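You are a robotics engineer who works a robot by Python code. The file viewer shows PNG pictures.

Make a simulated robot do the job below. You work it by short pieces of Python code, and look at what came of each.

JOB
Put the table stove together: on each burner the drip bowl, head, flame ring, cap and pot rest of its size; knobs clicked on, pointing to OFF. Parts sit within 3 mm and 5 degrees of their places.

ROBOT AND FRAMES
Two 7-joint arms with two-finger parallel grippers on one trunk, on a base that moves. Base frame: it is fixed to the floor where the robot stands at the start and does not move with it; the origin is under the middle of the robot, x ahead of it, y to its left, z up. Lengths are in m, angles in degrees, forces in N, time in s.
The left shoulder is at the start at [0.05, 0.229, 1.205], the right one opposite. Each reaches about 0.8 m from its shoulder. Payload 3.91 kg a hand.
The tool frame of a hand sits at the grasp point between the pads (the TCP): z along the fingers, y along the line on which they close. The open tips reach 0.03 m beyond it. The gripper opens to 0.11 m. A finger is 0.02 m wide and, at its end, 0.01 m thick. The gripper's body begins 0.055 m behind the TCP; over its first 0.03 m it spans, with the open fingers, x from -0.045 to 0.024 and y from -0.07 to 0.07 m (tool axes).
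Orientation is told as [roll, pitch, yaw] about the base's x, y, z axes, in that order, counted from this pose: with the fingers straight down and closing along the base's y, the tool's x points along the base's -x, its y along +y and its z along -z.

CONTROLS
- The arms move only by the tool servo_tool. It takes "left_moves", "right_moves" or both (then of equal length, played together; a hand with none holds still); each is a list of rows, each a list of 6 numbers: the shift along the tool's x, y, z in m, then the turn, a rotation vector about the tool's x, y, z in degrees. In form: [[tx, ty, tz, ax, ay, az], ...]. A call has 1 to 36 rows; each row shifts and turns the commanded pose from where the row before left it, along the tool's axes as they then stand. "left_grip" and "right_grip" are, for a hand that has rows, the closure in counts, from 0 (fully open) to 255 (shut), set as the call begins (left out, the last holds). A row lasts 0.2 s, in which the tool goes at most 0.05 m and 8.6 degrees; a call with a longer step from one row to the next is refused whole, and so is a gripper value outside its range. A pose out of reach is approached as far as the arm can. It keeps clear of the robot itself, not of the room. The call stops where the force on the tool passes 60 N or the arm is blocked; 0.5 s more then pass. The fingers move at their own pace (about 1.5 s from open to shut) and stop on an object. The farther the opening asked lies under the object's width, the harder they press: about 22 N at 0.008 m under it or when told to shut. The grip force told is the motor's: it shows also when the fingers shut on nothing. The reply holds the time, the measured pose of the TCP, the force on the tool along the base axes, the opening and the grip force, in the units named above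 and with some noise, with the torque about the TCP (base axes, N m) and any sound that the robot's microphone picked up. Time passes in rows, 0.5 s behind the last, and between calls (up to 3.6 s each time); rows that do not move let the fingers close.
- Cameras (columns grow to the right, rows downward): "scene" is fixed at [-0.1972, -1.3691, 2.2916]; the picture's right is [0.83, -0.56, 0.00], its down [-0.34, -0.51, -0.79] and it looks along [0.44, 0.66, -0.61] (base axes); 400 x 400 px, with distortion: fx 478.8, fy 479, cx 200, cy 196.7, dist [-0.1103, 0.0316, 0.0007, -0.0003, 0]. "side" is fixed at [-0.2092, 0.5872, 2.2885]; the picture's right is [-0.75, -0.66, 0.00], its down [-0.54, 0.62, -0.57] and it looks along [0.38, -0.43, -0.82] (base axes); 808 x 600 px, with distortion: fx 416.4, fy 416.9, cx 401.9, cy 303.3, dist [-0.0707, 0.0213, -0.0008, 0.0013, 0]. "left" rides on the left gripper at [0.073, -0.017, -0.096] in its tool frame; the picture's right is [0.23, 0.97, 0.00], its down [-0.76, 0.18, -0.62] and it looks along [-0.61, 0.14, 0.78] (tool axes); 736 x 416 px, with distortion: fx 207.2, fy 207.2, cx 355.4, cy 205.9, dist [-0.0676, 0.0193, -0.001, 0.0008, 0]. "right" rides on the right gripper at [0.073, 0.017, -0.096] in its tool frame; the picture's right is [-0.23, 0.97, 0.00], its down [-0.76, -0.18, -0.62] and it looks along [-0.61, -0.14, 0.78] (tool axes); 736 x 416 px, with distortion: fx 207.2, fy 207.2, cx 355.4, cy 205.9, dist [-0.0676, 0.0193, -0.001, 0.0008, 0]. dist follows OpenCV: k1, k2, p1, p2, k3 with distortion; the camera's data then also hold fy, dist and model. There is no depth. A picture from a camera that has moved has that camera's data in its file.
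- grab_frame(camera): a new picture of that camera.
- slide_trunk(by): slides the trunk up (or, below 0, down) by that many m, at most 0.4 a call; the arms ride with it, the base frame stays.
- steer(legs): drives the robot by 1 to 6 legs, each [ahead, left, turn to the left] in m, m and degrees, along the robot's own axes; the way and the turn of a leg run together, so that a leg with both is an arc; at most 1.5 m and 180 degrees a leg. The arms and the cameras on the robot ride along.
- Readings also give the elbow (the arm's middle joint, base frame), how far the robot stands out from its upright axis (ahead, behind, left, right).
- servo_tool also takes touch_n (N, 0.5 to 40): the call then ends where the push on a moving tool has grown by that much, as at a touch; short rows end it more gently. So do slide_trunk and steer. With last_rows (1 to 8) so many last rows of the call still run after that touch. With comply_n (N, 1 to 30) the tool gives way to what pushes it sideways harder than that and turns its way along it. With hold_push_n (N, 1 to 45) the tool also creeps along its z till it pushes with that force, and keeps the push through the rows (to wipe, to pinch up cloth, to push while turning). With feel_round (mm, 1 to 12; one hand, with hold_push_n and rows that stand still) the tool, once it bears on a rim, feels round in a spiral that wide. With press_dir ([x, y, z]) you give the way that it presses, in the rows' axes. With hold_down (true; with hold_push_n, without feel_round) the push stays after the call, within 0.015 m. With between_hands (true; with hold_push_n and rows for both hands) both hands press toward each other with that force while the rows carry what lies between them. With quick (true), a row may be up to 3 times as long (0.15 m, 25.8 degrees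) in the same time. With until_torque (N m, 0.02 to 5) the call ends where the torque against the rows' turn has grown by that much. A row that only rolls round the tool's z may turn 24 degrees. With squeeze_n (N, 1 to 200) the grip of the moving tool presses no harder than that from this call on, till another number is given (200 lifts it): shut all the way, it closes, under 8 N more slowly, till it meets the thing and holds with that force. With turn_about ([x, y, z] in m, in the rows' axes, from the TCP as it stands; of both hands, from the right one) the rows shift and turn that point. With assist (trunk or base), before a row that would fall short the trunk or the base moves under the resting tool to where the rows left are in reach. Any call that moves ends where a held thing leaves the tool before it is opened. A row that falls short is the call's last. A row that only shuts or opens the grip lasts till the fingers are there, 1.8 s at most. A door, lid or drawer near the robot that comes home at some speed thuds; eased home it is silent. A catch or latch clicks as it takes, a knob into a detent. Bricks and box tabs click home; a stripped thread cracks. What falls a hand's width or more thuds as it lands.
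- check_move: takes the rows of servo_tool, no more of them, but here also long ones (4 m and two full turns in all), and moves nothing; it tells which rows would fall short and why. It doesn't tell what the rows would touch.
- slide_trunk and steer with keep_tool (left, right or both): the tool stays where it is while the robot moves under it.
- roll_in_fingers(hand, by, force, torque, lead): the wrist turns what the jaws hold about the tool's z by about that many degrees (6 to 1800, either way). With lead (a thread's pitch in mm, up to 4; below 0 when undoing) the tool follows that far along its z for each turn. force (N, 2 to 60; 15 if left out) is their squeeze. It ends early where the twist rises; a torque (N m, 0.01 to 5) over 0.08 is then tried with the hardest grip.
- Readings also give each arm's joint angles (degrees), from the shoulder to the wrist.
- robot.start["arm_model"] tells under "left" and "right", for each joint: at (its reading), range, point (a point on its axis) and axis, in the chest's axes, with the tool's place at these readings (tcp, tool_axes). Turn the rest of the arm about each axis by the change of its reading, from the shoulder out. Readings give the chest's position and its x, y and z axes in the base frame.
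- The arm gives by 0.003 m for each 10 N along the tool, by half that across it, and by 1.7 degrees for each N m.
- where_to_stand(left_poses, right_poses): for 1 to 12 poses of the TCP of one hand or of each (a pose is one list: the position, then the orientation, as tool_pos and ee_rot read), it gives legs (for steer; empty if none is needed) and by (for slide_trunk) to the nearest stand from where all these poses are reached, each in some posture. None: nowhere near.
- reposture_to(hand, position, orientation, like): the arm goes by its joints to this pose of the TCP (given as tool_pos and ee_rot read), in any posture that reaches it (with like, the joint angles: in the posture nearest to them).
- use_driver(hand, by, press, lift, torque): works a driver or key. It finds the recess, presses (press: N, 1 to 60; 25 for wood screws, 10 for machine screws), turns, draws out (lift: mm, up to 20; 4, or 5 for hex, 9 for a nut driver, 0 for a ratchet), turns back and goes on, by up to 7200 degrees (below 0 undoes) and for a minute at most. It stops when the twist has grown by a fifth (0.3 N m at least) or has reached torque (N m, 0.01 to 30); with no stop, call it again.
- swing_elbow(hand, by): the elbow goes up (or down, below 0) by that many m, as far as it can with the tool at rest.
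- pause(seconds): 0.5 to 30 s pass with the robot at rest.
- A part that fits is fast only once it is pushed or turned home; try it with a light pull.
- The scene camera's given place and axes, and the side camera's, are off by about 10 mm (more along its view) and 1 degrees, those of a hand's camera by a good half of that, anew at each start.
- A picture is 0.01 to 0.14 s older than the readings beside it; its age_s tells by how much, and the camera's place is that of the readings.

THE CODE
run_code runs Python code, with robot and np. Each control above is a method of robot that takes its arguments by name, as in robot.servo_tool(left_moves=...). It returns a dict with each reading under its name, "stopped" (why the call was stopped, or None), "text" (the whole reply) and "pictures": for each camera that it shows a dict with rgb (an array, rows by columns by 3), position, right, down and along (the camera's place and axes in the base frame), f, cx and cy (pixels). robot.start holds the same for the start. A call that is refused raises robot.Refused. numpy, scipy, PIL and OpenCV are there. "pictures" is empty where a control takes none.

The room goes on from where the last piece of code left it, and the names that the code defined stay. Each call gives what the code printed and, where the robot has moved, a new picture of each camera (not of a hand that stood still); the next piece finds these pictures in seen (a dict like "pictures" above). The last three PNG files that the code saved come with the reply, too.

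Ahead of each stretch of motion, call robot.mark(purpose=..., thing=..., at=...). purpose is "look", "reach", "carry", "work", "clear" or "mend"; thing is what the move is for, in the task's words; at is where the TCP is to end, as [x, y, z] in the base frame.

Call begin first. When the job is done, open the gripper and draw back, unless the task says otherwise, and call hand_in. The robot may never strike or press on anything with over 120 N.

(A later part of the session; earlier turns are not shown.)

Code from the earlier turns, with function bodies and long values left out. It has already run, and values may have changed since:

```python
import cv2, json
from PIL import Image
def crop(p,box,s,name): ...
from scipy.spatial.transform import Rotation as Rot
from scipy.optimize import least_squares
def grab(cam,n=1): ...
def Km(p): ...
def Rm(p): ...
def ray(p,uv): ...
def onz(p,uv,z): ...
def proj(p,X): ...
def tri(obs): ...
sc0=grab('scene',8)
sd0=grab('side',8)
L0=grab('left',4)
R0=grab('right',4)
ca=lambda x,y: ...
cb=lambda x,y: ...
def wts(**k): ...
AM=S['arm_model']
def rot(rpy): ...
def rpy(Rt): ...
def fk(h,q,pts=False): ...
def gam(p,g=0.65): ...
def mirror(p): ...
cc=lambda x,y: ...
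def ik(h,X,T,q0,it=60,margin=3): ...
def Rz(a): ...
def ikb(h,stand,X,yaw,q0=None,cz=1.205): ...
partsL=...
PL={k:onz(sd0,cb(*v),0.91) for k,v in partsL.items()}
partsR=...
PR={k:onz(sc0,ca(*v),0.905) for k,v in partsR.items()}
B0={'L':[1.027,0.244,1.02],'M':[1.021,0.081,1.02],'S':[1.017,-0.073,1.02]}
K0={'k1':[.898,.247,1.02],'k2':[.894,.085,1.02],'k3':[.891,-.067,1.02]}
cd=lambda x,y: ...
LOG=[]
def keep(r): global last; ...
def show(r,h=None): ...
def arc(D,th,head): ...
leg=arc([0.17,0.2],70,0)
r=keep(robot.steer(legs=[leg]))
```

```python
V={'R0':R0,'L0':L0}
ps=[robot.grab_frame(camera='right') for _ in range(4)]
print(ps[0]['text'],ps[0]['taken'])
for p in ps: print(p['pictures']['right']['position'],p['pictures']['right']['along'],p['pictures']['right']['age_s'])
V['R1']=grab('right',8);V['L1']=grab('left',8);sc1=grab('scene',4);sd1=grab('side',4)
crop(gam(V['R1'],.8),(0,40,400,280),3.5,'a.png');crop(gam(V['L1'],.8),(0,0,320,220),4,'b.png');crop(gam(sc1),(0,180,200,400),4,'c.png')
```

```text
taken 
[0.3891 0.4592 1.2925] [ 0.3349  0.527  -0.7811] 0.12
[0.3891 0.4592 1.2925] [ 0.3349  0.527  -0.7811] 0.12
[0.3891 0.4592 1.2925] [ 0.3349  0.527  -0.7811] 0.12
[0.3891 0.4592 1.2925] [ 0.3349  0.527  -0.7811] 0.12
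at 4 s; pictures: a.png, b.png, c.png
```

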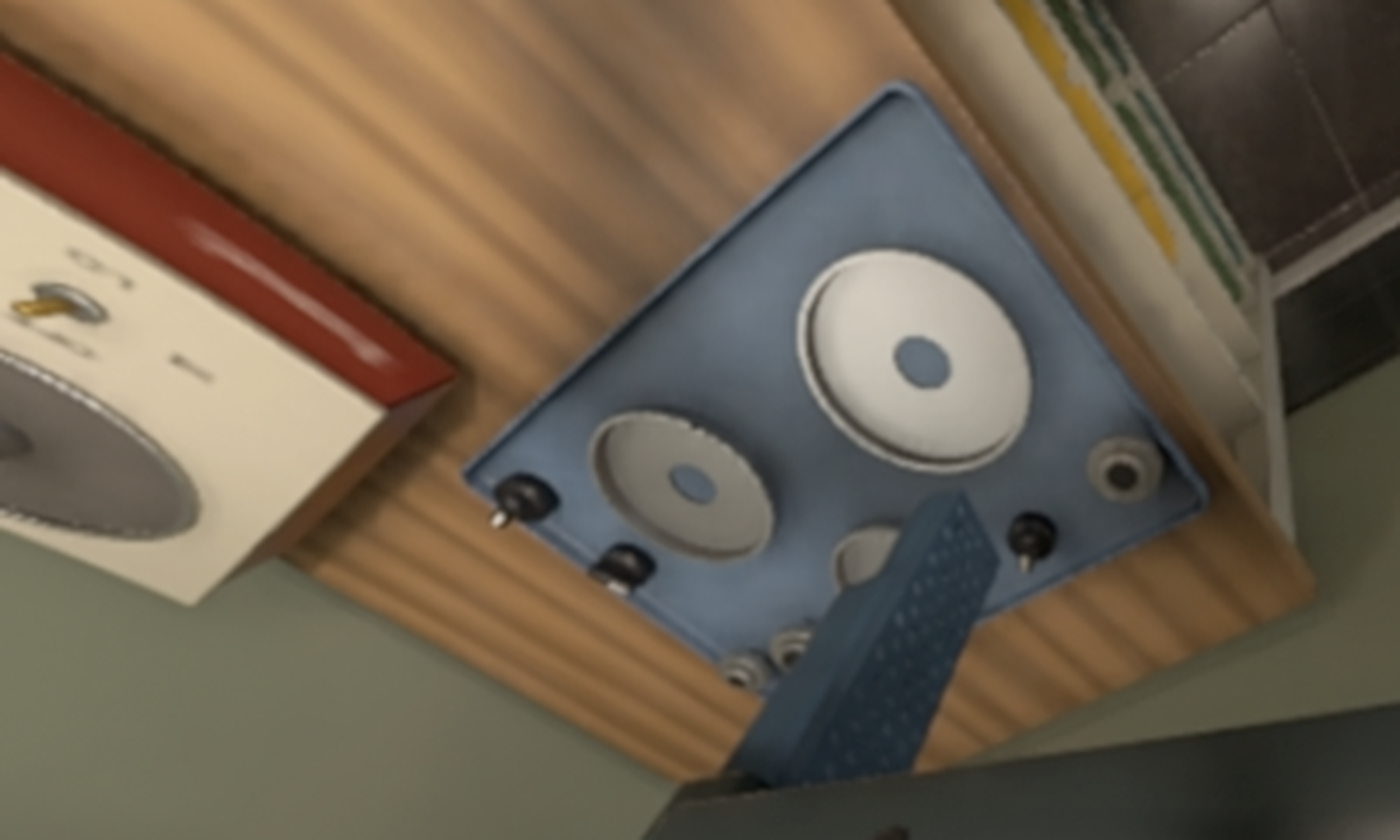

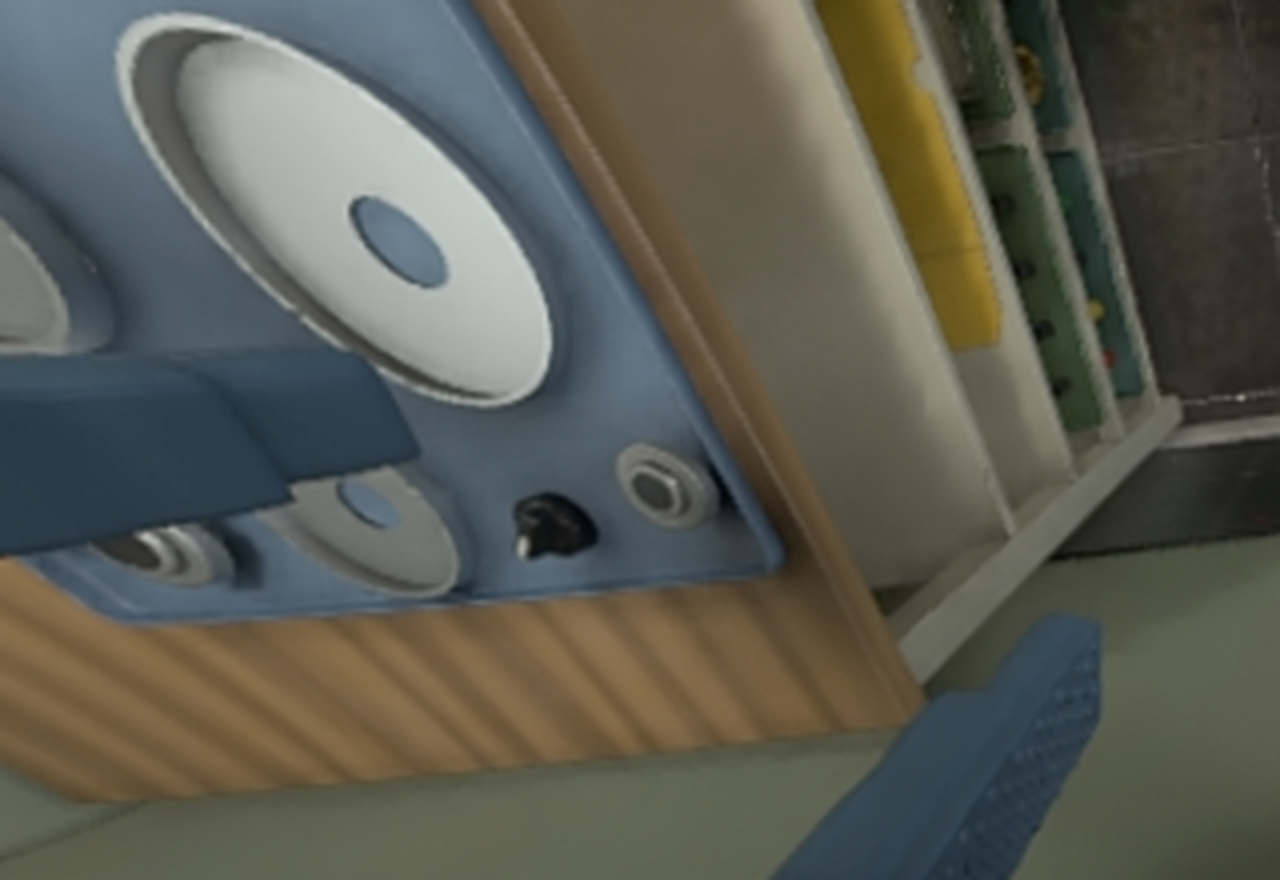

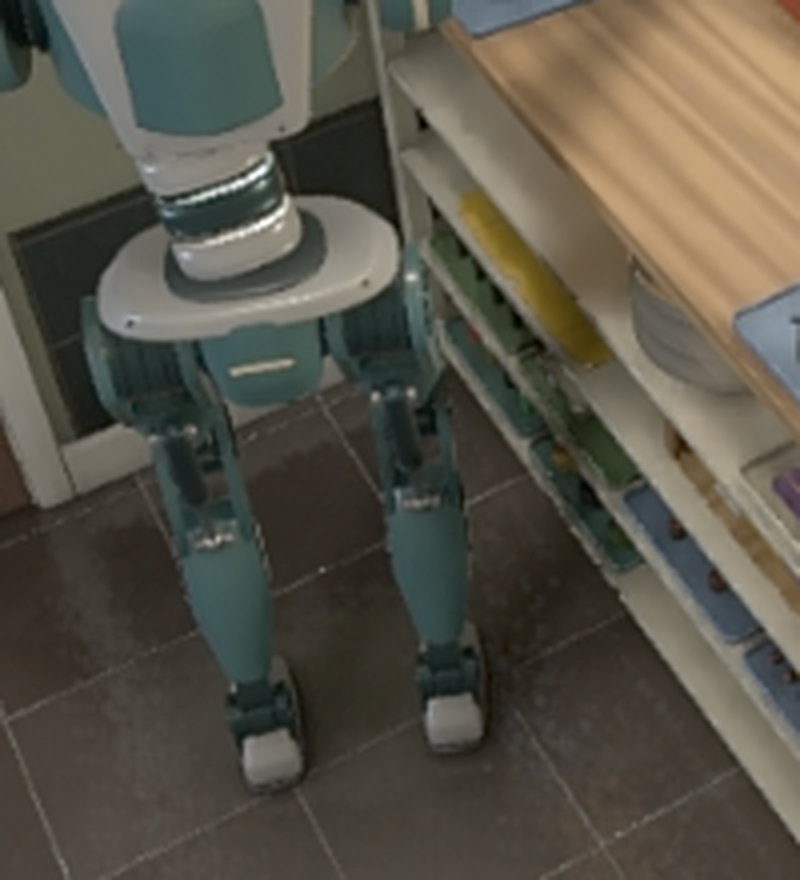

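```python
def mk(x0,y0,s): return lambda x,y:(x0+(x+.5)/s-.5,y0+(y+.5)/s-.5)
r1=mk(0,40,3.5);l1=mk(0,0,4);l0=mk(0,0,2)
OBS={
'holeL':{'R1':r1(921,362),'L1':l1(399,241),'R0':cc(1178,294),'sd':mk(150,300,8)(766,636)},
'holeM':{'R1':r1(692,484),'R0':cc(1005,468),'L0':l0(830,506),'sd':mk(150,300,8)(569,346),'sc':ca(372,210)},
'holeS':{'L1':l1(369,499),'R0':cc(1213,397),'sd':mk(150,300,8)(413,617)},
'headM':{'R1':r1(1123,476),'L1':l1(652,490),'L0':l0(1001,414),'sd':mk(150,300,8)(624,884)},
'stoveFL':{'R1':r1(388,409),'sd':mk(190,195,8)(364,917),'sc':ca(451,207)},
'stoveBL':{'R1':r1(193,604),'sd':mk(190,195,8)(79,621),'sc':ca(622,146)},
}
V['sd']=sd0;V['sc']=sc0
for k,o in OBS.items():
    print(k,tri([(V[v],uv) for v,uv in o.items()]))
    oo=[(V[v],uv) for v,uv in o.items() if v[0] in 'RL']
    if len(oo)>1: print('    hand only',tri(oo))
for z in [.89,.9]:
    print(onz(V['R1'],[r1(940,90),r1(1100,300),r1(1310,580)],z).round(3),onz(V['L1'],[l1(497,5),l1(700,345),l1(905,700)],z).round(3))
```

```text
holeL (array([0.6385964 , 0.49488372, 0.88473894]), [array([0.2, 1.5]), array([-5. , -5.8]), array([-0.7,  1.4]), array([-0.5,  2.2])])
    hand only (array([0.63865181, 0.49799212, 0.88206898]), [array([1.8, 2.2]), array([-1.7, -3.6]), array([-0.5,  0.6])])
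holeM (array([0.81807406, 0.46082032, 0.89928832]), [array([-1.4, -0.9]), array([ 6.3, -0.2]), array([ 1.4, -0.2]), array([2., 2.]), array([ 3.3, -0.1])])
    hand only (array([0.83254144, 0.46447132, 0.88626254]), [array([-0. ,  0.2]), array([0.3, 0.3]), array([-0.1, -0.4])])
holeS (array([0.77054077, 0.60113955, 0.88531799]), [array([-4.8, -2.5]), array([-0.8,  0.7]), array([-0.7,  2.3])])
    hand only (array([0.77223187, 0.60783153, 0.88086571]), [array([-0.4,  0.1]), array([-0.2, -0.3])])
headM (array([0.57419379, 0.60974787, 0.90933846]), [array([-0.4,  1. ]), array([-2.2, -3.5]), array([0. , 1.4]), array([-0.1,  2.4])])
    hand only (array([0.57577505, 0.61442965, 0.90322836]), [array([0.7, 1.4]), array([ 0.7, -2. ]), array([-0.1,  0.7])])
stoveFL (array([0.85502906, 0.34443947, 0.9596228 ]), [array([-3.7,  0.4]), array([1.3, 2.8]), array([ 1.2, -1. ])])
stoveBL (array([1.11617702, 0.33610337, 0.96380251]), [array([-5.4,  1.1]), array([1.2, 3.3]), array([ 1.3, -1. ])])
[[0.524 0.403 0.89 ]
 [0.523 0.522 0.89 ]
 [0.522 0.754 0.89 ]] [[0.52  0.439 0.89 ]
 [0.519 0.558 0.89 ]
 [0.513 0.765 0.89 ]]
[[0.521 0.404 0.9  ]
 [0.52  0.52  0.9  ]
 [0.519 0.747 0.9  ]] [[0.512 0.442 0.9  ]
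 [0.511 0.558 0.9  ]
 [0.505 0.76  0.9  ]]
at 4 s; pictures: none, as the robot has not moved
```

```python
b=last['robot x, y, heading']
leg=arc([0.28-0.167,0.228-0.197],0,70.7);print(leg)
robot.mark(purpose='reach',thing='large drip bowl',at=[0.542,0.553,1.197])
r=keep(robot.steer(legs=[leg]));show(r)
V['R2']=grab('right',6);V['L2']=grab('left',6)
crop(gam(V['R2'],.8),(0,0,450,280),3.2,'a.png');crop(gam(V['L2'],.8),(0,0,360,240),4,'b.png')
```

```text
[0.0666059558756743, -0.09640356135479503, 0.0]
t 8.0 stopped=stopped in leg 1: the robot was blocked (the scanner: something stands in the base's way); the commanded pose is now the measured one base=[0.2318, 0.2155, 70.6] chest=[0.236, 0.2167, 1.2032]
 left pos=[0.2258, 0.6334, 1.2548] rot=[0.1, 0.0, 70.7] F=[-0.3, 0.2, 0.6] T=[0.03, -0.06, 0.04] w=0.11 gf=0.1 q=[122.1, 37.6, -86.0, 99.8, 120.3, -107.8, 67.8]
 right pos=[0.4967, 0.5411, 1.1971] rot=[0.1, 0.0, 70.7] F=[0.3, -0.1, 0.0] T=[0.0, 0.01, -0.01] w=0.1099 gf=0.1 q=[110.0, 38.5, -79.9, 106.3, -67.9, 106.5, -107.6]
at 8 s; pictures: scene, right, left, side, a.png, b.png
```

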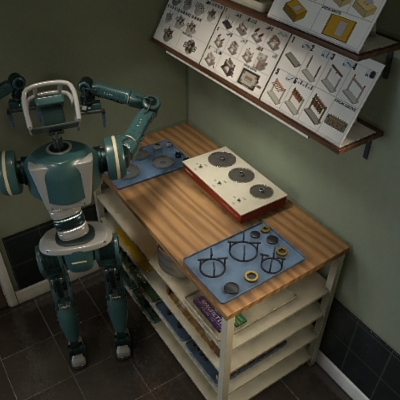

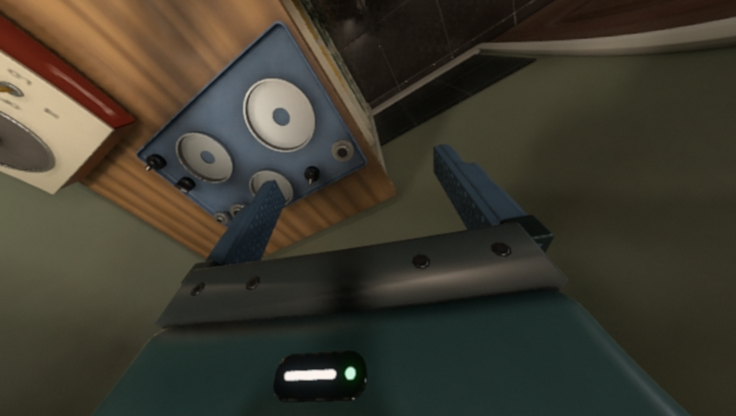

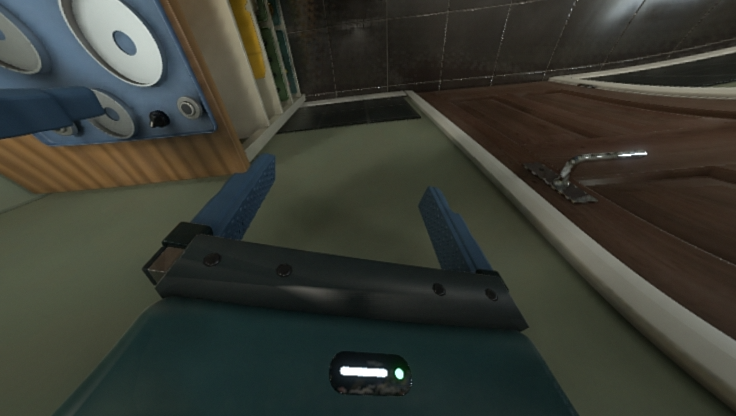

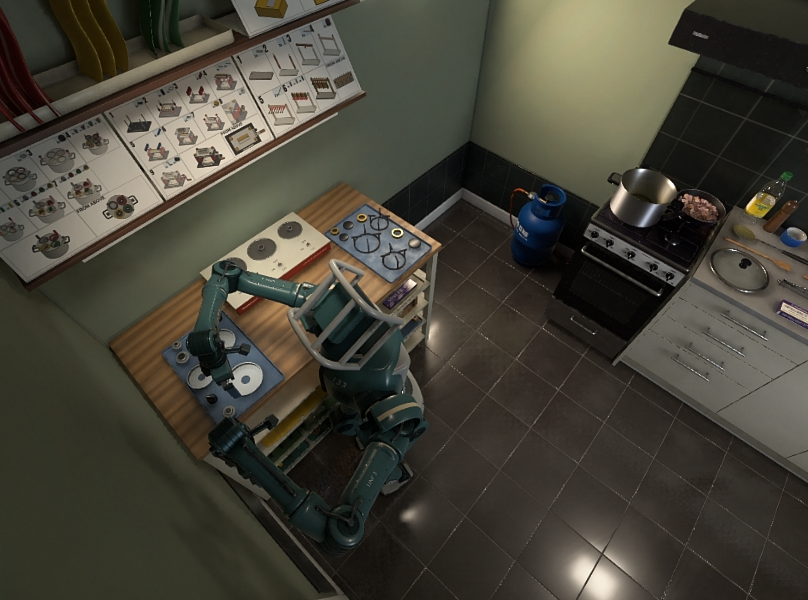

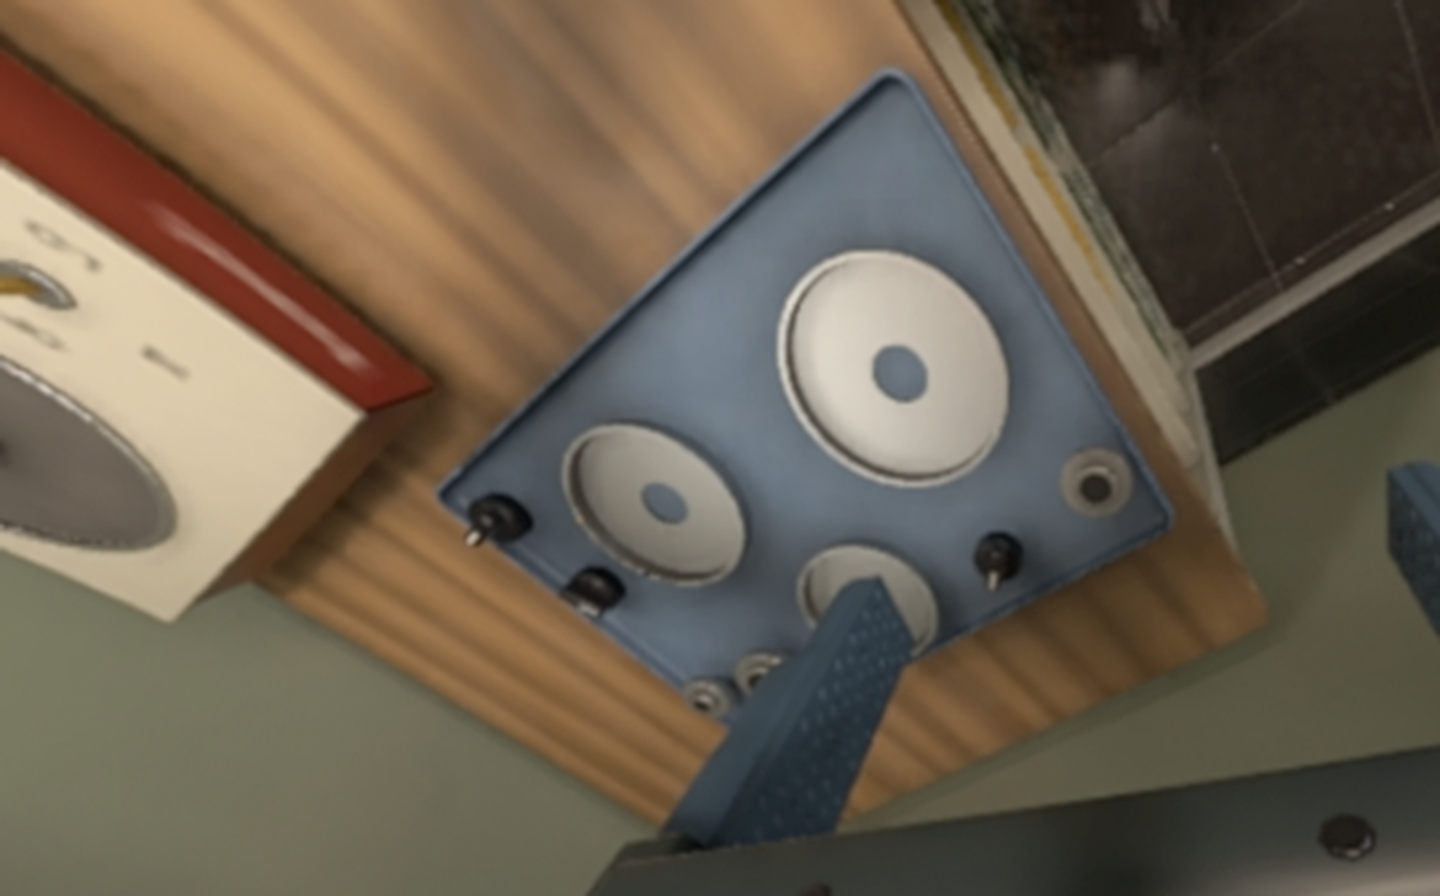

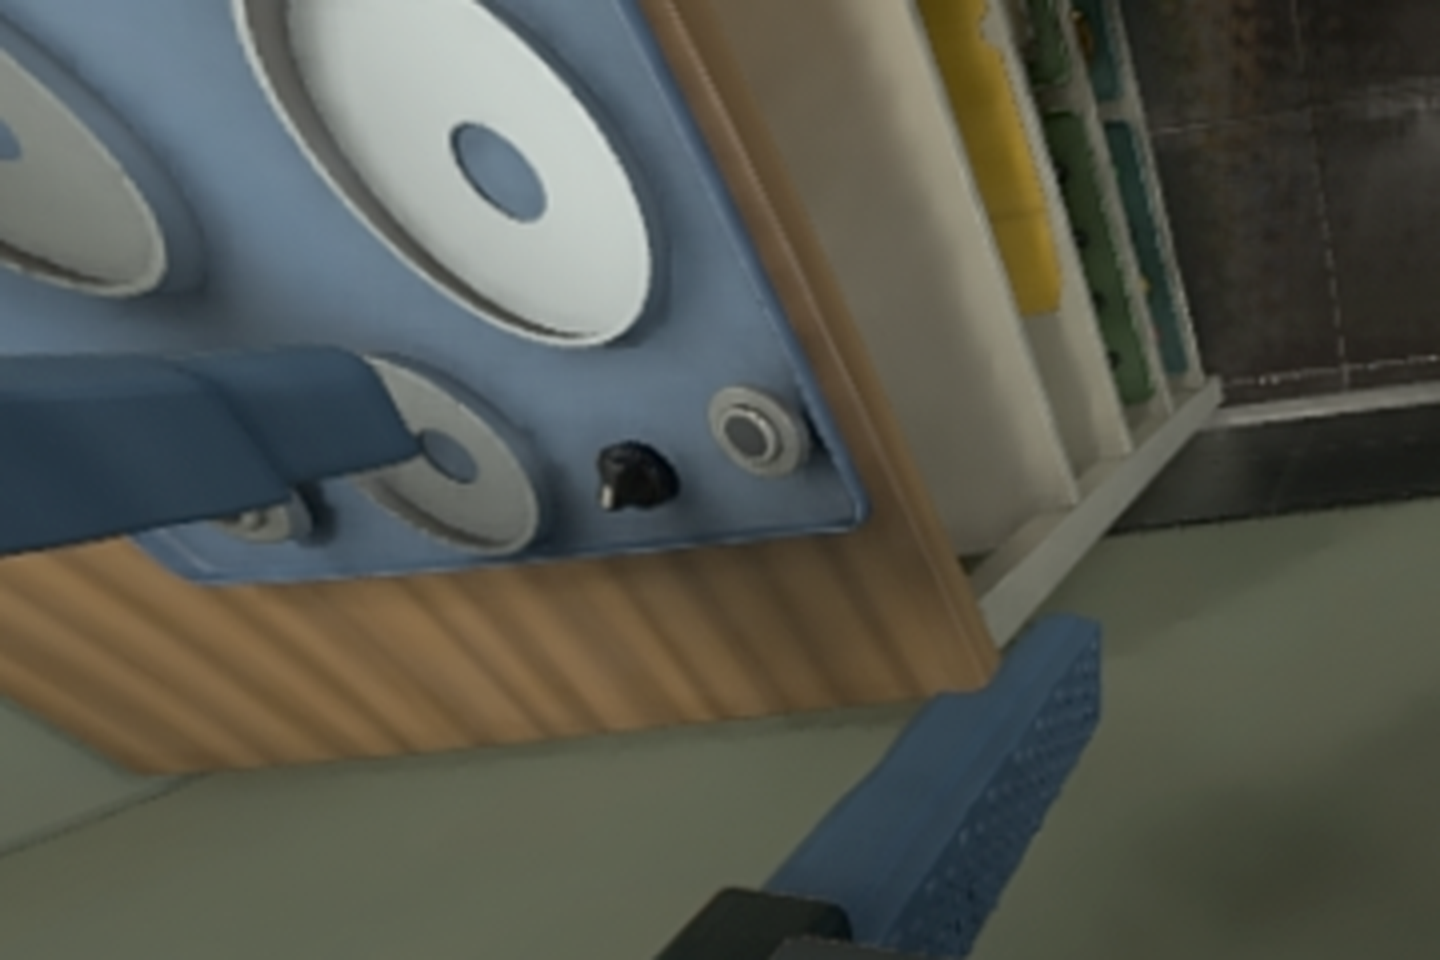

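```python
from scipy.spatial.transform import Slerp
def nrm(v): v=np.array(v,float);return v/np.linalg.norm(v)
MOUNT={}
for h,s in [('right',1),('left',-1)]:
    al=nrm([-0.6067,-s*0.1412,0.7823]);ri=nrm([-s*0.1412,0.6067,0]);dn=np.cross(al,ri)
    MOUNT[h]=(np.array([0.073,s*0.017,-0.095]),np.array([ri,dn,al]).T)
def orth(M):
    U,_,Vt=np.linalg.svd(M);return U@Vt
def tool_of(p,h):
    T=orth(Rm(p))@MOUNT[h][1].T
    return np.array(p['position'])-T@MOUNT[h][0],T
def pose(h):
    return tool_of(robot.grab_frame(camera=h)['pictures'][h],h)
def ori(yaw,pitch=0,roll=0): return rot([roll,pitch,yaw])
def path(X0,T0,wps,v=0.045,w=8.0,rnd=0.04,ramp=2.0):
    # wps: list of (pos, T or None); rounded polyline, eased speed
    P=[np.array(X0,float)]+[np.array(a,float) for a,_ in wps]
    Ts=[T0]
    for _,t in wps: Ts.append(Ts[-1] if t is None else t)
    n=len(P)-1
    us=np.linspace(0,n,n*200+1);pts=[]
    L=[np.linalg.norm(P[i+1]-P[i]) for i in range(n)]
    for u in us:
        i=min(int(u),n-1);f=u-i;x=P[i]+(P[i+1]-P[i])*f
        for c in (i,i+1):
            if 0<c<n:
                a=min(0.5,rnd/max(L[c-1],1e-6));b=min(0.5,rnd/max(L[c],1e-6))
                if c-a<=u<=c+b:
                    s=0.5*(u-(c-a))/a if u<=c else 0.5+0.5*(u-c)/b
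                    A=P[c]+(P[c-1]-P[c])*a;B=P[c]+(P[c+1]-P[c])*b
                    x=(1-s)**2*A+2*s*(1-s)*P[c]+s*s*B
        pts.append(x)
    pts=np.array(pts);Rs=Slerp(np.arange(n+1),Rot.from_matrix(np.array(Ts)))(us)
    ds=np.maximum(np.linalg.norm(np.diff(pts,axis=0),axis=1)/v,np.degrees((Rs[:-1].inv()*Rs[1:]).magnitude())/w)+1e-9
    s=np.r_[0,np.cumsum(ds)];tot=s[-1]
    N=1
    while True:
        k=np.arange(N)+0.5;sp=np.minimum(1,np.minimum(k,N-k)/ramp) if ramp>0 else np.ones(N)
        if sp.sum()>=tot-1e-6:break
        N+=1
    st=np.cumsum(sp)/sp.sum()*tot
    uu=np.clip(np.interp(st,s,us),0,n)
    Xs=np.array([np.interp(uu,us,pts[:,j]) for j in range(3)]).T
    TT=Slerp(np.arange(n+1),Rot.from_matrix(np.array(Ts)))(uu).as_matrix()
    return list(zip(Xs,TT))
def torows(X0,T0,ps):
    rows=[];X,T=X0,T0
    for x,t in ps:
        rows.append([float(a) for a in np.r_[T.T@(x-X),np.degrees(Rot.from_matrix(T.T@t).as_rotvec())]]);X,T=x,t
    return rows
def cnt(width): return int(round(255*(1-width/0.11)))
def plan(h,wps,**k):
    X,T=pose(h);return torows(X,T,path(X,T,wps,**k))
def chk(h,wps,**k):
    X,T=pose(h);ps=[(np.array(a,float),t) for a,t in wps]
    rows=plan(h,wps,**k)
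    if len(rows)>36: rows=torows(X,T,ps)
    try: return robot.check_move(**{h+'_moves':rows})['text']
    except robot.Refused as e: return 'REF '+str(e)
def go(h,wps,grip=None,hold=0,pre=0,v=0.045,w=8.0,rnd=0.04,ramp=2.0,quiet=False,**kw):
    rows=[[0.]*6]*pre+(plan(h,wps,v=v,w=w,rnd=rnd,ramp=ramp) if wps else [])+[[0.]*6]*hold
    a={h+'_moves':rows}
    if grip is not None:a[h+'_grip']=int(grip)
    r=keep(robot.servo_tool(**a,**kw))
    if not quiet:
        show(r,h)
        ex=[l for l in r['text'].split('\n') if not any(l.startswith(s) for s in ('time_s','left_','right_','trunk travel','robot x','stands','chest'))]
        if ex:print('  ',ex)
        X,T=pose(h);print('   cam-pose',X.round(4),rpy(T).round(2),len(rows),'rows')
    return r
for k in ['R0','R1','R2']:
    X,T=tool_of(V[k],'right');print(X.round(4),rpy(T).round(2))
for k in ['L0','L1','L2']:
    X,T=tool_of(V[k],'left');print(X.round(4),rpy(T).round(2))
pre=[([0.639,0.43,1.01],ori(0))]
print(chk('right',pre))
print(chk('right',pre+[([0.639,0.43,0.92],ori(0)),([0.639,0.43,1.05],ori(0)),([0.965,0.25,1.05],ori(-80)),([0.965,0.25,1.0],ori(-80)),([0.97,0.085,1.02],ori(-80)),([0.97,-0.07,1.02],ori(-90))]))
print(chk('right',pre+[([1.03,0.25,1.02],ori(-40)),([1.025,0.085,1.02],ori(-40)),([1.02,-0.07,1.02],ori(-50))]))
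```

```text
[ 0.3933 -0.1408  1.1977] [ 0.07 -0.    0.01]
[0.4294 0.5226 1.1976] [-6.000e-02 -9.000e-02  7.072e+01]
[0.4976 0.543  1.1976] [-2.000e-02 -4.000e-02  7.078e+01]
[0.3907 0.1476 1.2537] [ 0.04 -0.01  0.03]
[0.1577 0.6156 1.2531] [-1.500e-01 -5.000e-02  7.064e+01]
[0.2257 0.6337 1.2532] [-9.000e-02  2.000e-02  7.072e+01]
every row is in reach
every row is in reach
every row is in reach
at 8 s; pictures: scene, side
```

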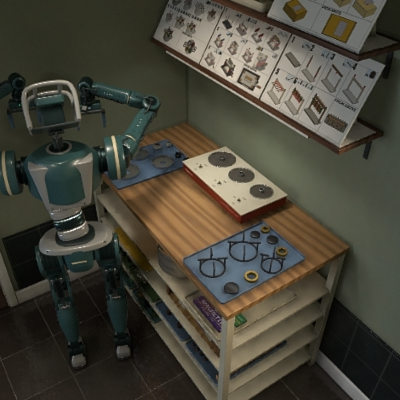

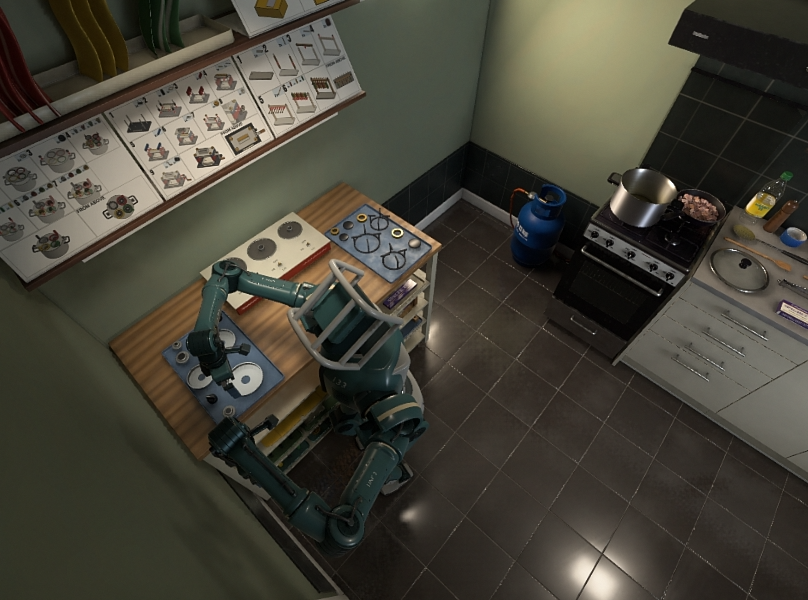

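```python
robot.mark(purpose='reach',thing='large drip bowl',at=[0.639,0.43,0.92])
go('right',[([0.639,0.43,1.0],ori(0))],grip=cnt(0.03))
V['R3']=grab('right',8)
crop(gam(V['R3'],.85),(0,0,736,300),2,'a.png')
```

```text
t 10.5 stopped=None base=[0.2318, 0.2155, 70.6] chest=[0.2369, 0.2155, 1.2054]
 right pos=[0.6394, 0.4287, 1.0012] rot=[-0.2, 0.0, 0.0] F=[-0.1, -0.2, 0.8] T=[0.0, 0.03, -0.03] w=0.0309 gf=0.1 q=[94.4, 79.1, -98.2, 129.9, -91.7, 86.6, -58.4]
   ["right joints allow a turn about the tool's z of: [230.0, -110.0]", 'stops so far: 1']
   cam-pose [0.6383 0.429  0.9996] [-0.18  0.07 -0.02] 11 rows
at 11 s; pictures: scene, right, side, a.png
```

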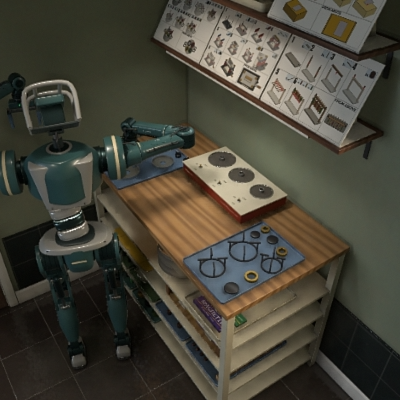

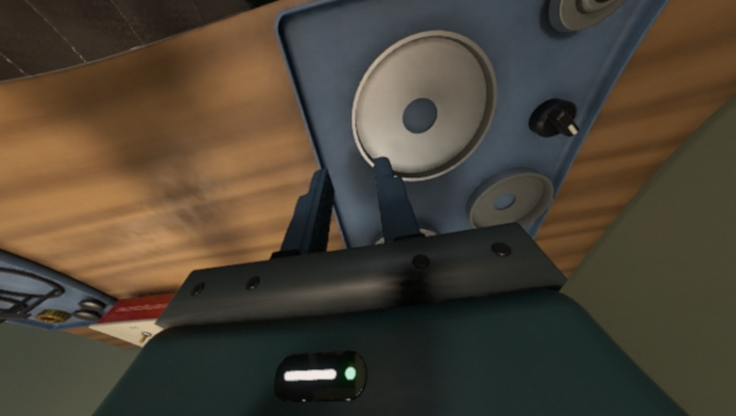

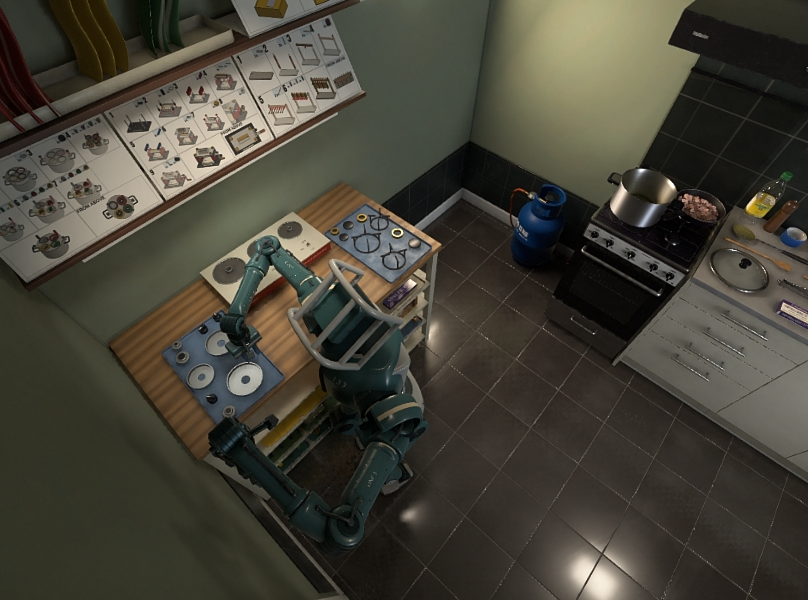

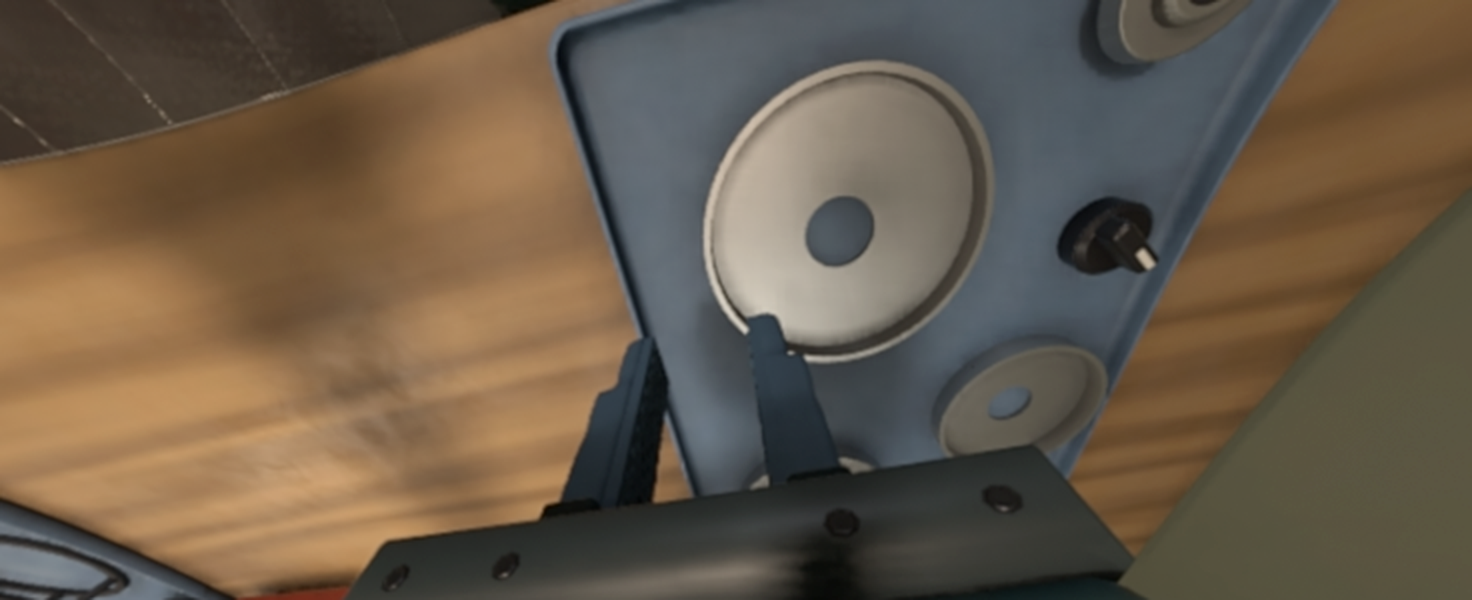

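```python
def crop(p,box,s,name,pts=None,g=1.0,lines=None):
    a=p['rgb'] if isinstance(p,dict) else p
    a=(255*(a/255.)**g).astype(np.uint8)
    im=Image.fromarray(a).crop(box)
    im=np.array(im.resize((int(im.width*s),int(im.height*s)),Image.BICUBIC))
    f=lambda q:((np.array(q).reshape(-1,2)-box[:2]+.5)*s-.5)
    cols=[(255,0,0),(0,255,0),(0,255,255),(255,255,0),(255,0,255),(255,128,0)]
    for i,P in enumerate(pts or []):
        for q in f(P):
            if np.all(np.abs(q)<1e4): cv2.circle(im,(int(round(q[0]*4)),int(round(q[1]*4))),6,cols[i%6],-1,cv2.LINE_AA,2)
    for i,P in enumerate(lines or []):
        cv2.polylines(im,[np.round(f(P)*4).astype(np.int32)],False,cols[i%6],1,cv2.LINE_AA,2)
    if name: Image.fromarray(im).save(name)
    return im
def fingerbox(w,z1=0.03):
    out=[]
    for s in (-1,1):
        out.append(np.array([[0.01,s*w/2,-0.02],[0.01,s*w/2,z1],[-0.01,s*w/2,z1],[-0.01,s*w/2,-0.02],[-0.01,s*w/2,z1],[0.01,s*w/2,z1],[0.01,s*(w/2+.01),z1],[0.01,s*(w/2+.01),z1-.01]]))
    return out
def tproj(p,h,P,pc=None):
    X,T=tool_of(p,h);return proj(p if pc is None else pc,X+np.array(P)@T.T)
crop(V['R3'],(270,130,440,270),8,'a.png',g=.6,lines=[tproj(V['R3'],'right',P) for P in fingerbox(0.0309)])
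crop(V['R0'],(190,130,540,270),4,'b.png',g=.6,lines=[tproj(V['R0'],'right',P) for P in fingerbox(0.11)])
crop(V['R3'],(340,0,620,240),5,'c.png',g=.7)
```

```text
at 11 s; pictures: a.png, b.png, c.png
```

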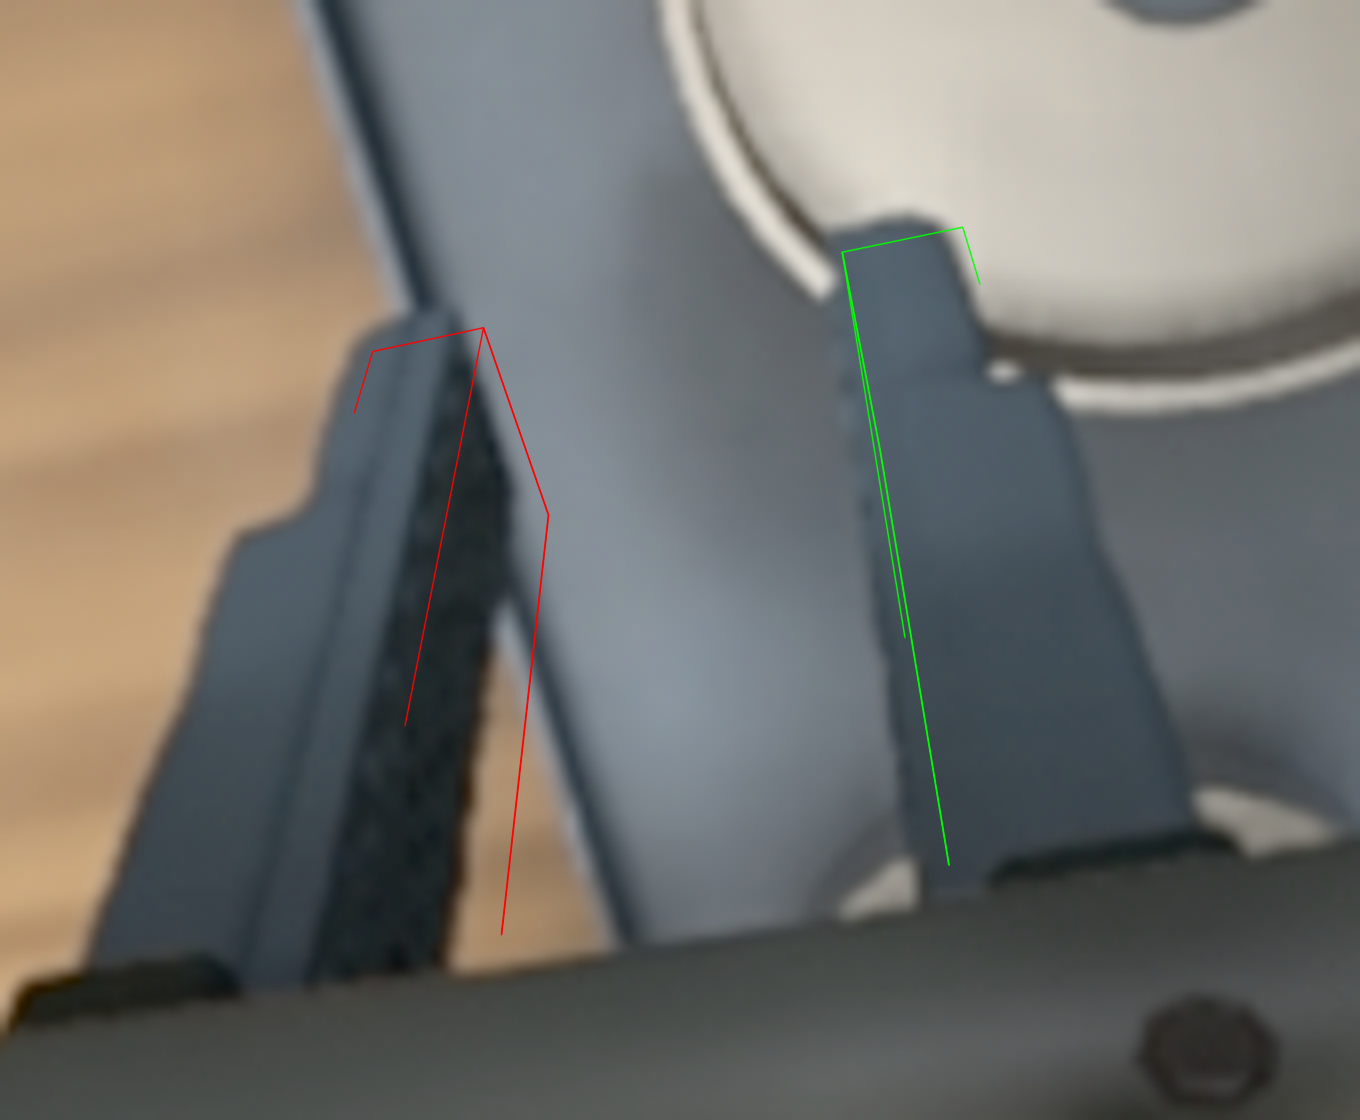

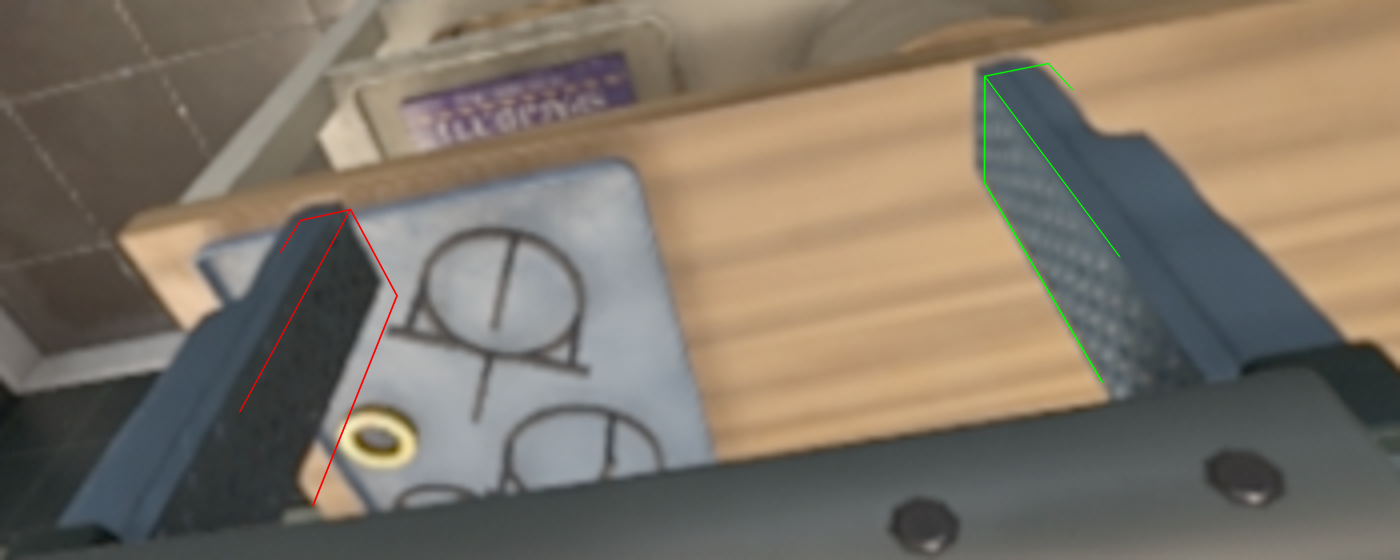

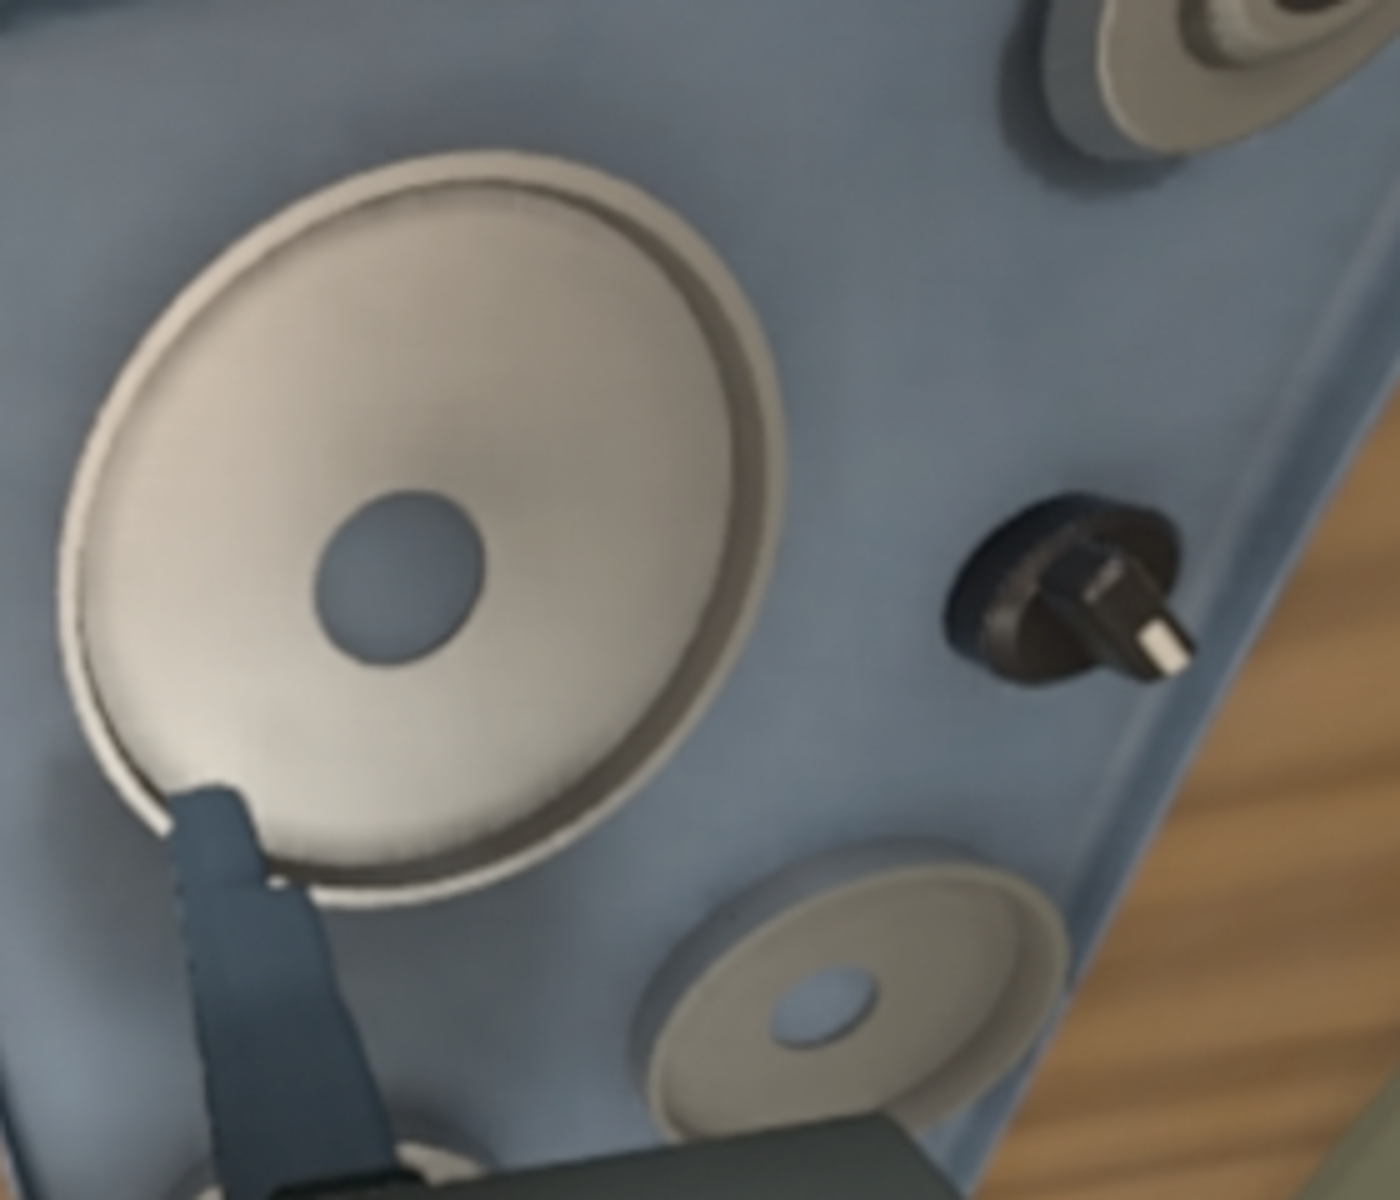

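```python
from scipy.ndimage import map_coordinates, gaussian_filter
CAL={'right':np.zeros(6),'left':np.zeros(6)}
def hand(v): return 'right' if v[0]=='R' else 'left'
def corr(p,h,c=None,dv=None):
    c=CAL[h] if c is None else c
    X,T=tool_of(p,h);q=dict(p)
    Rc=T@Rot.from_rotvec(c[3:]).as_matrix()@MOUNT[h][1]
    q['position']=X+T@(MOUNT[h][0]+c[:3])
    if dv is not None: q['position']=q['position']+dv[:3];Rc=Rot.from_rotvec(dv[3:]).as_matrix()@Rc
    q['right'],q['down'],q['along']=Rc.T
    return q
def C(v): return corr(V[v],hand(v))
def circ(c,th=None):
    th=np.linspace(0,2*np.pi,73) if th is None else th
    return np.c_[c[0]+c[3]*np.cos(th),c[1]+c[3]*np.sin(th),np.full(len(th),c[2])]
def chan(p,kind):
    a=p['rgb'].astype(float)
    if kind=='lum':return a.mean(2)
    if kind=='r':return a[...,0]
    if kind=='rb':return a[...,0]-a[...,2]
def edge_pts(p,P3,Pout,pol,kind='lum',w=3,thr=3,mask=None):
    # P3 curve points, Pout points nudged to the 'outside'; pol=+1: brighter outside
    I=gaussian_filter(chan(p,kind),0.5);u=proj(p,P3);uo=proj(p,Pout)
    t=np.gradient(u,axis=0);n=np.c_[t[:,1],-t[:,0]];n/=np.linalg.norm(n,axis=1)[:,None]
    n*=np.sign(((uo-u)*n).sum(1))[:,None]
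    s=np.arange(-w-.5,w+.51,0.125);out=[]
    for a,b in zip(u,n):
        if not(w+2<a[0]<I.shape[1]-w-3 and w+2<a[1]<I.shape[0]-w-3):continue
        if mask is not None and mask[int(round(a[1])),int(round(a[0]))]:continue
        q=a+s[:,None]*b;f=map_coordinates(I,[q[:,1],q[:,0]],order=3,prefilter=False)
        g=(f[8:]-f[:-8]);g=g*pol if pol else np.abs(g);k=np.argmax(g)
        if 0<k<len(g)-1 and g[k]>thr:
            d=0.5*(g[k-1]-g[k+1])/(g[k-1]-2*g[k]+g[k+1]-1e-9)
            out.append(a+b*(s[4+k]+d*.125))
    return np.array(out).reshape(-1,2)
def gmask(v,wd):
    p=C(v);h=hand(v);X,T=tool_of(V[v],h);m=np.zeros(p['rgb'].shape[:2],np.uint8)
    for s in(-1,1):
        P=[[x,s*(wd/2+y),z] for x in(-.011,.011) for y,z in[(0,.031),(.011,.031),(.017,.012),(.021,-.05),(0,-.05)]]
        cv2.fillConvexPoly(m,cv2.convexHull(np.round(proj(p,X+np.array(P)@T.T)).astype(np.int32)),1)
    body=[(190,270),(520,221),(566,285),(700,416),(80,416),(150,325)] if h=='right' else [(140,265),(190,232),(502,270),(530,328),(600,416),(40,416)]
    cv2.fillPoly(m,[np.array(body,np.int32)],1)
    return cv2.dilate(m,np.ones((7,7),np.uint8))>0
WD={'R0':.11,'R1':.11,'R2':.11,'R3':.031,'L0':.11,'L1':.11,'L2':.11}
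def cedges(v,c,pol,kind='lum',side=None,w=3,thr=3,n=72,span=90):
    p=C(v);th=np.linspace(0,2*np.pi,n,endpoint=False)
    if side is not None:
        d=np.arctan2(c[1]-p['position'][1],c[0]-p['position'][0])
        if side=='near':d+=np.pi
        if not isinstance(side,str): d=np.radians(side)
        th=d+np.radians(np.linspace(-span,span,max(8,int(n*span/180))))
    c2=np.array(c,float);c2[3]+=0.001
    return edge_pts(p,circ(c,th),circ(c2,th),pol,kind,w,thr,gmask(v,WD[v]))
def cres(p,c,uv):
    if len(uv)==0:return np.zeros(0)
    Q=onz(p,uv,c[2]).reshape(-1,3);th=np.arctan2(Q[:,1]-c[1],Q[:,0]-c[0])
    a=proj(p,circ(c,th)).reshape(-1,2);b=proj(p,circ(c,th+1e-3)).reshape(-1,2);t=b-a;t/=np.linalg.norm(t,axis=1)[:,None]
    return (uv-a)[:,0]*t[:,1]-(uv-a)[:,1]*t[:,0]
a8=mk(270,130,8);b4=mk(190,130,4)
FING={'right':[([.01,-.01545,.03],a8(452,312)),([-.01,-.01545,.03],a8(513,492)),([.01,.01545,.03],a8(825,236)),
 ([.01,-.055,.03],b4(338,204)),([-.01,-.055,.03],b4(380,285)),([.01,.055,.03],b4(977,68)),([-.01,.055,.03],b4(977,172))]}
def fres(h,c):
    p=V['R0' if h=='right' else 'L0'];X,T=tool_of(p,h);q=corr(p,h,c)
    return np.concatenate([proj(q,X+T@np.array(P))-uv for P,uv in FING[h]])
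s=least_squares(lambda c:np.r_[fres('right',c)/0.7,c[:3]/0.004,c[3:]/0.008],np.zeros(6),x_scale=1e-3)
CAL['right']=s.x;print(s.x[:3]*1e3,np.degrees(s.x[3:]),fres('right',s.x).round(1))
c5=mk(340,0,5);r2=mk(0,0,3.2)
print(tri([(C('R3'),c5(400,578)),(C('R2'),r2(900,373)),(C('R1'),r1(921,362)),(C('R0'),cc(1178,294))]))
print(tri([(C('R3'),c5(825,1007)),(C('R0'),cc(1213,397))]))
print(tri([(C('R2'),r2(663,503)),(C('R1'),r1(692,484)),(C('R0'),cc(1005,468))]))
```

```text
[-1.90920526  1.50190161  1.00571149] [ 0.07398466 -0.24240237 -0.16866045] [ 0.5 -0.4  1.3  0.9 -0.8 -0.4 -0.9 -0.9  0.6  0.7 -0.2 -0.5 -0.3  0.6]
(array([0.63652012, 0.49712811, 0.88303795]), [array([1.6, 1. ]), array([-1.1, -0.5]), array([ 0.4, -0.2]), array([ 0.3, -0.7])])
(array([0.76685423, 0.60051817, 0.88590036]), [array([0.1, 1.2]), array([-0.1, -0.7])])
(array([0.83575875, 0.46971243, 0.88315298]), [array([-0.6,  0.1]), array([0.2, 0.1]), array([-0. , -0.4])])
at 11 s; pictures: none, as the robot has not moved
```

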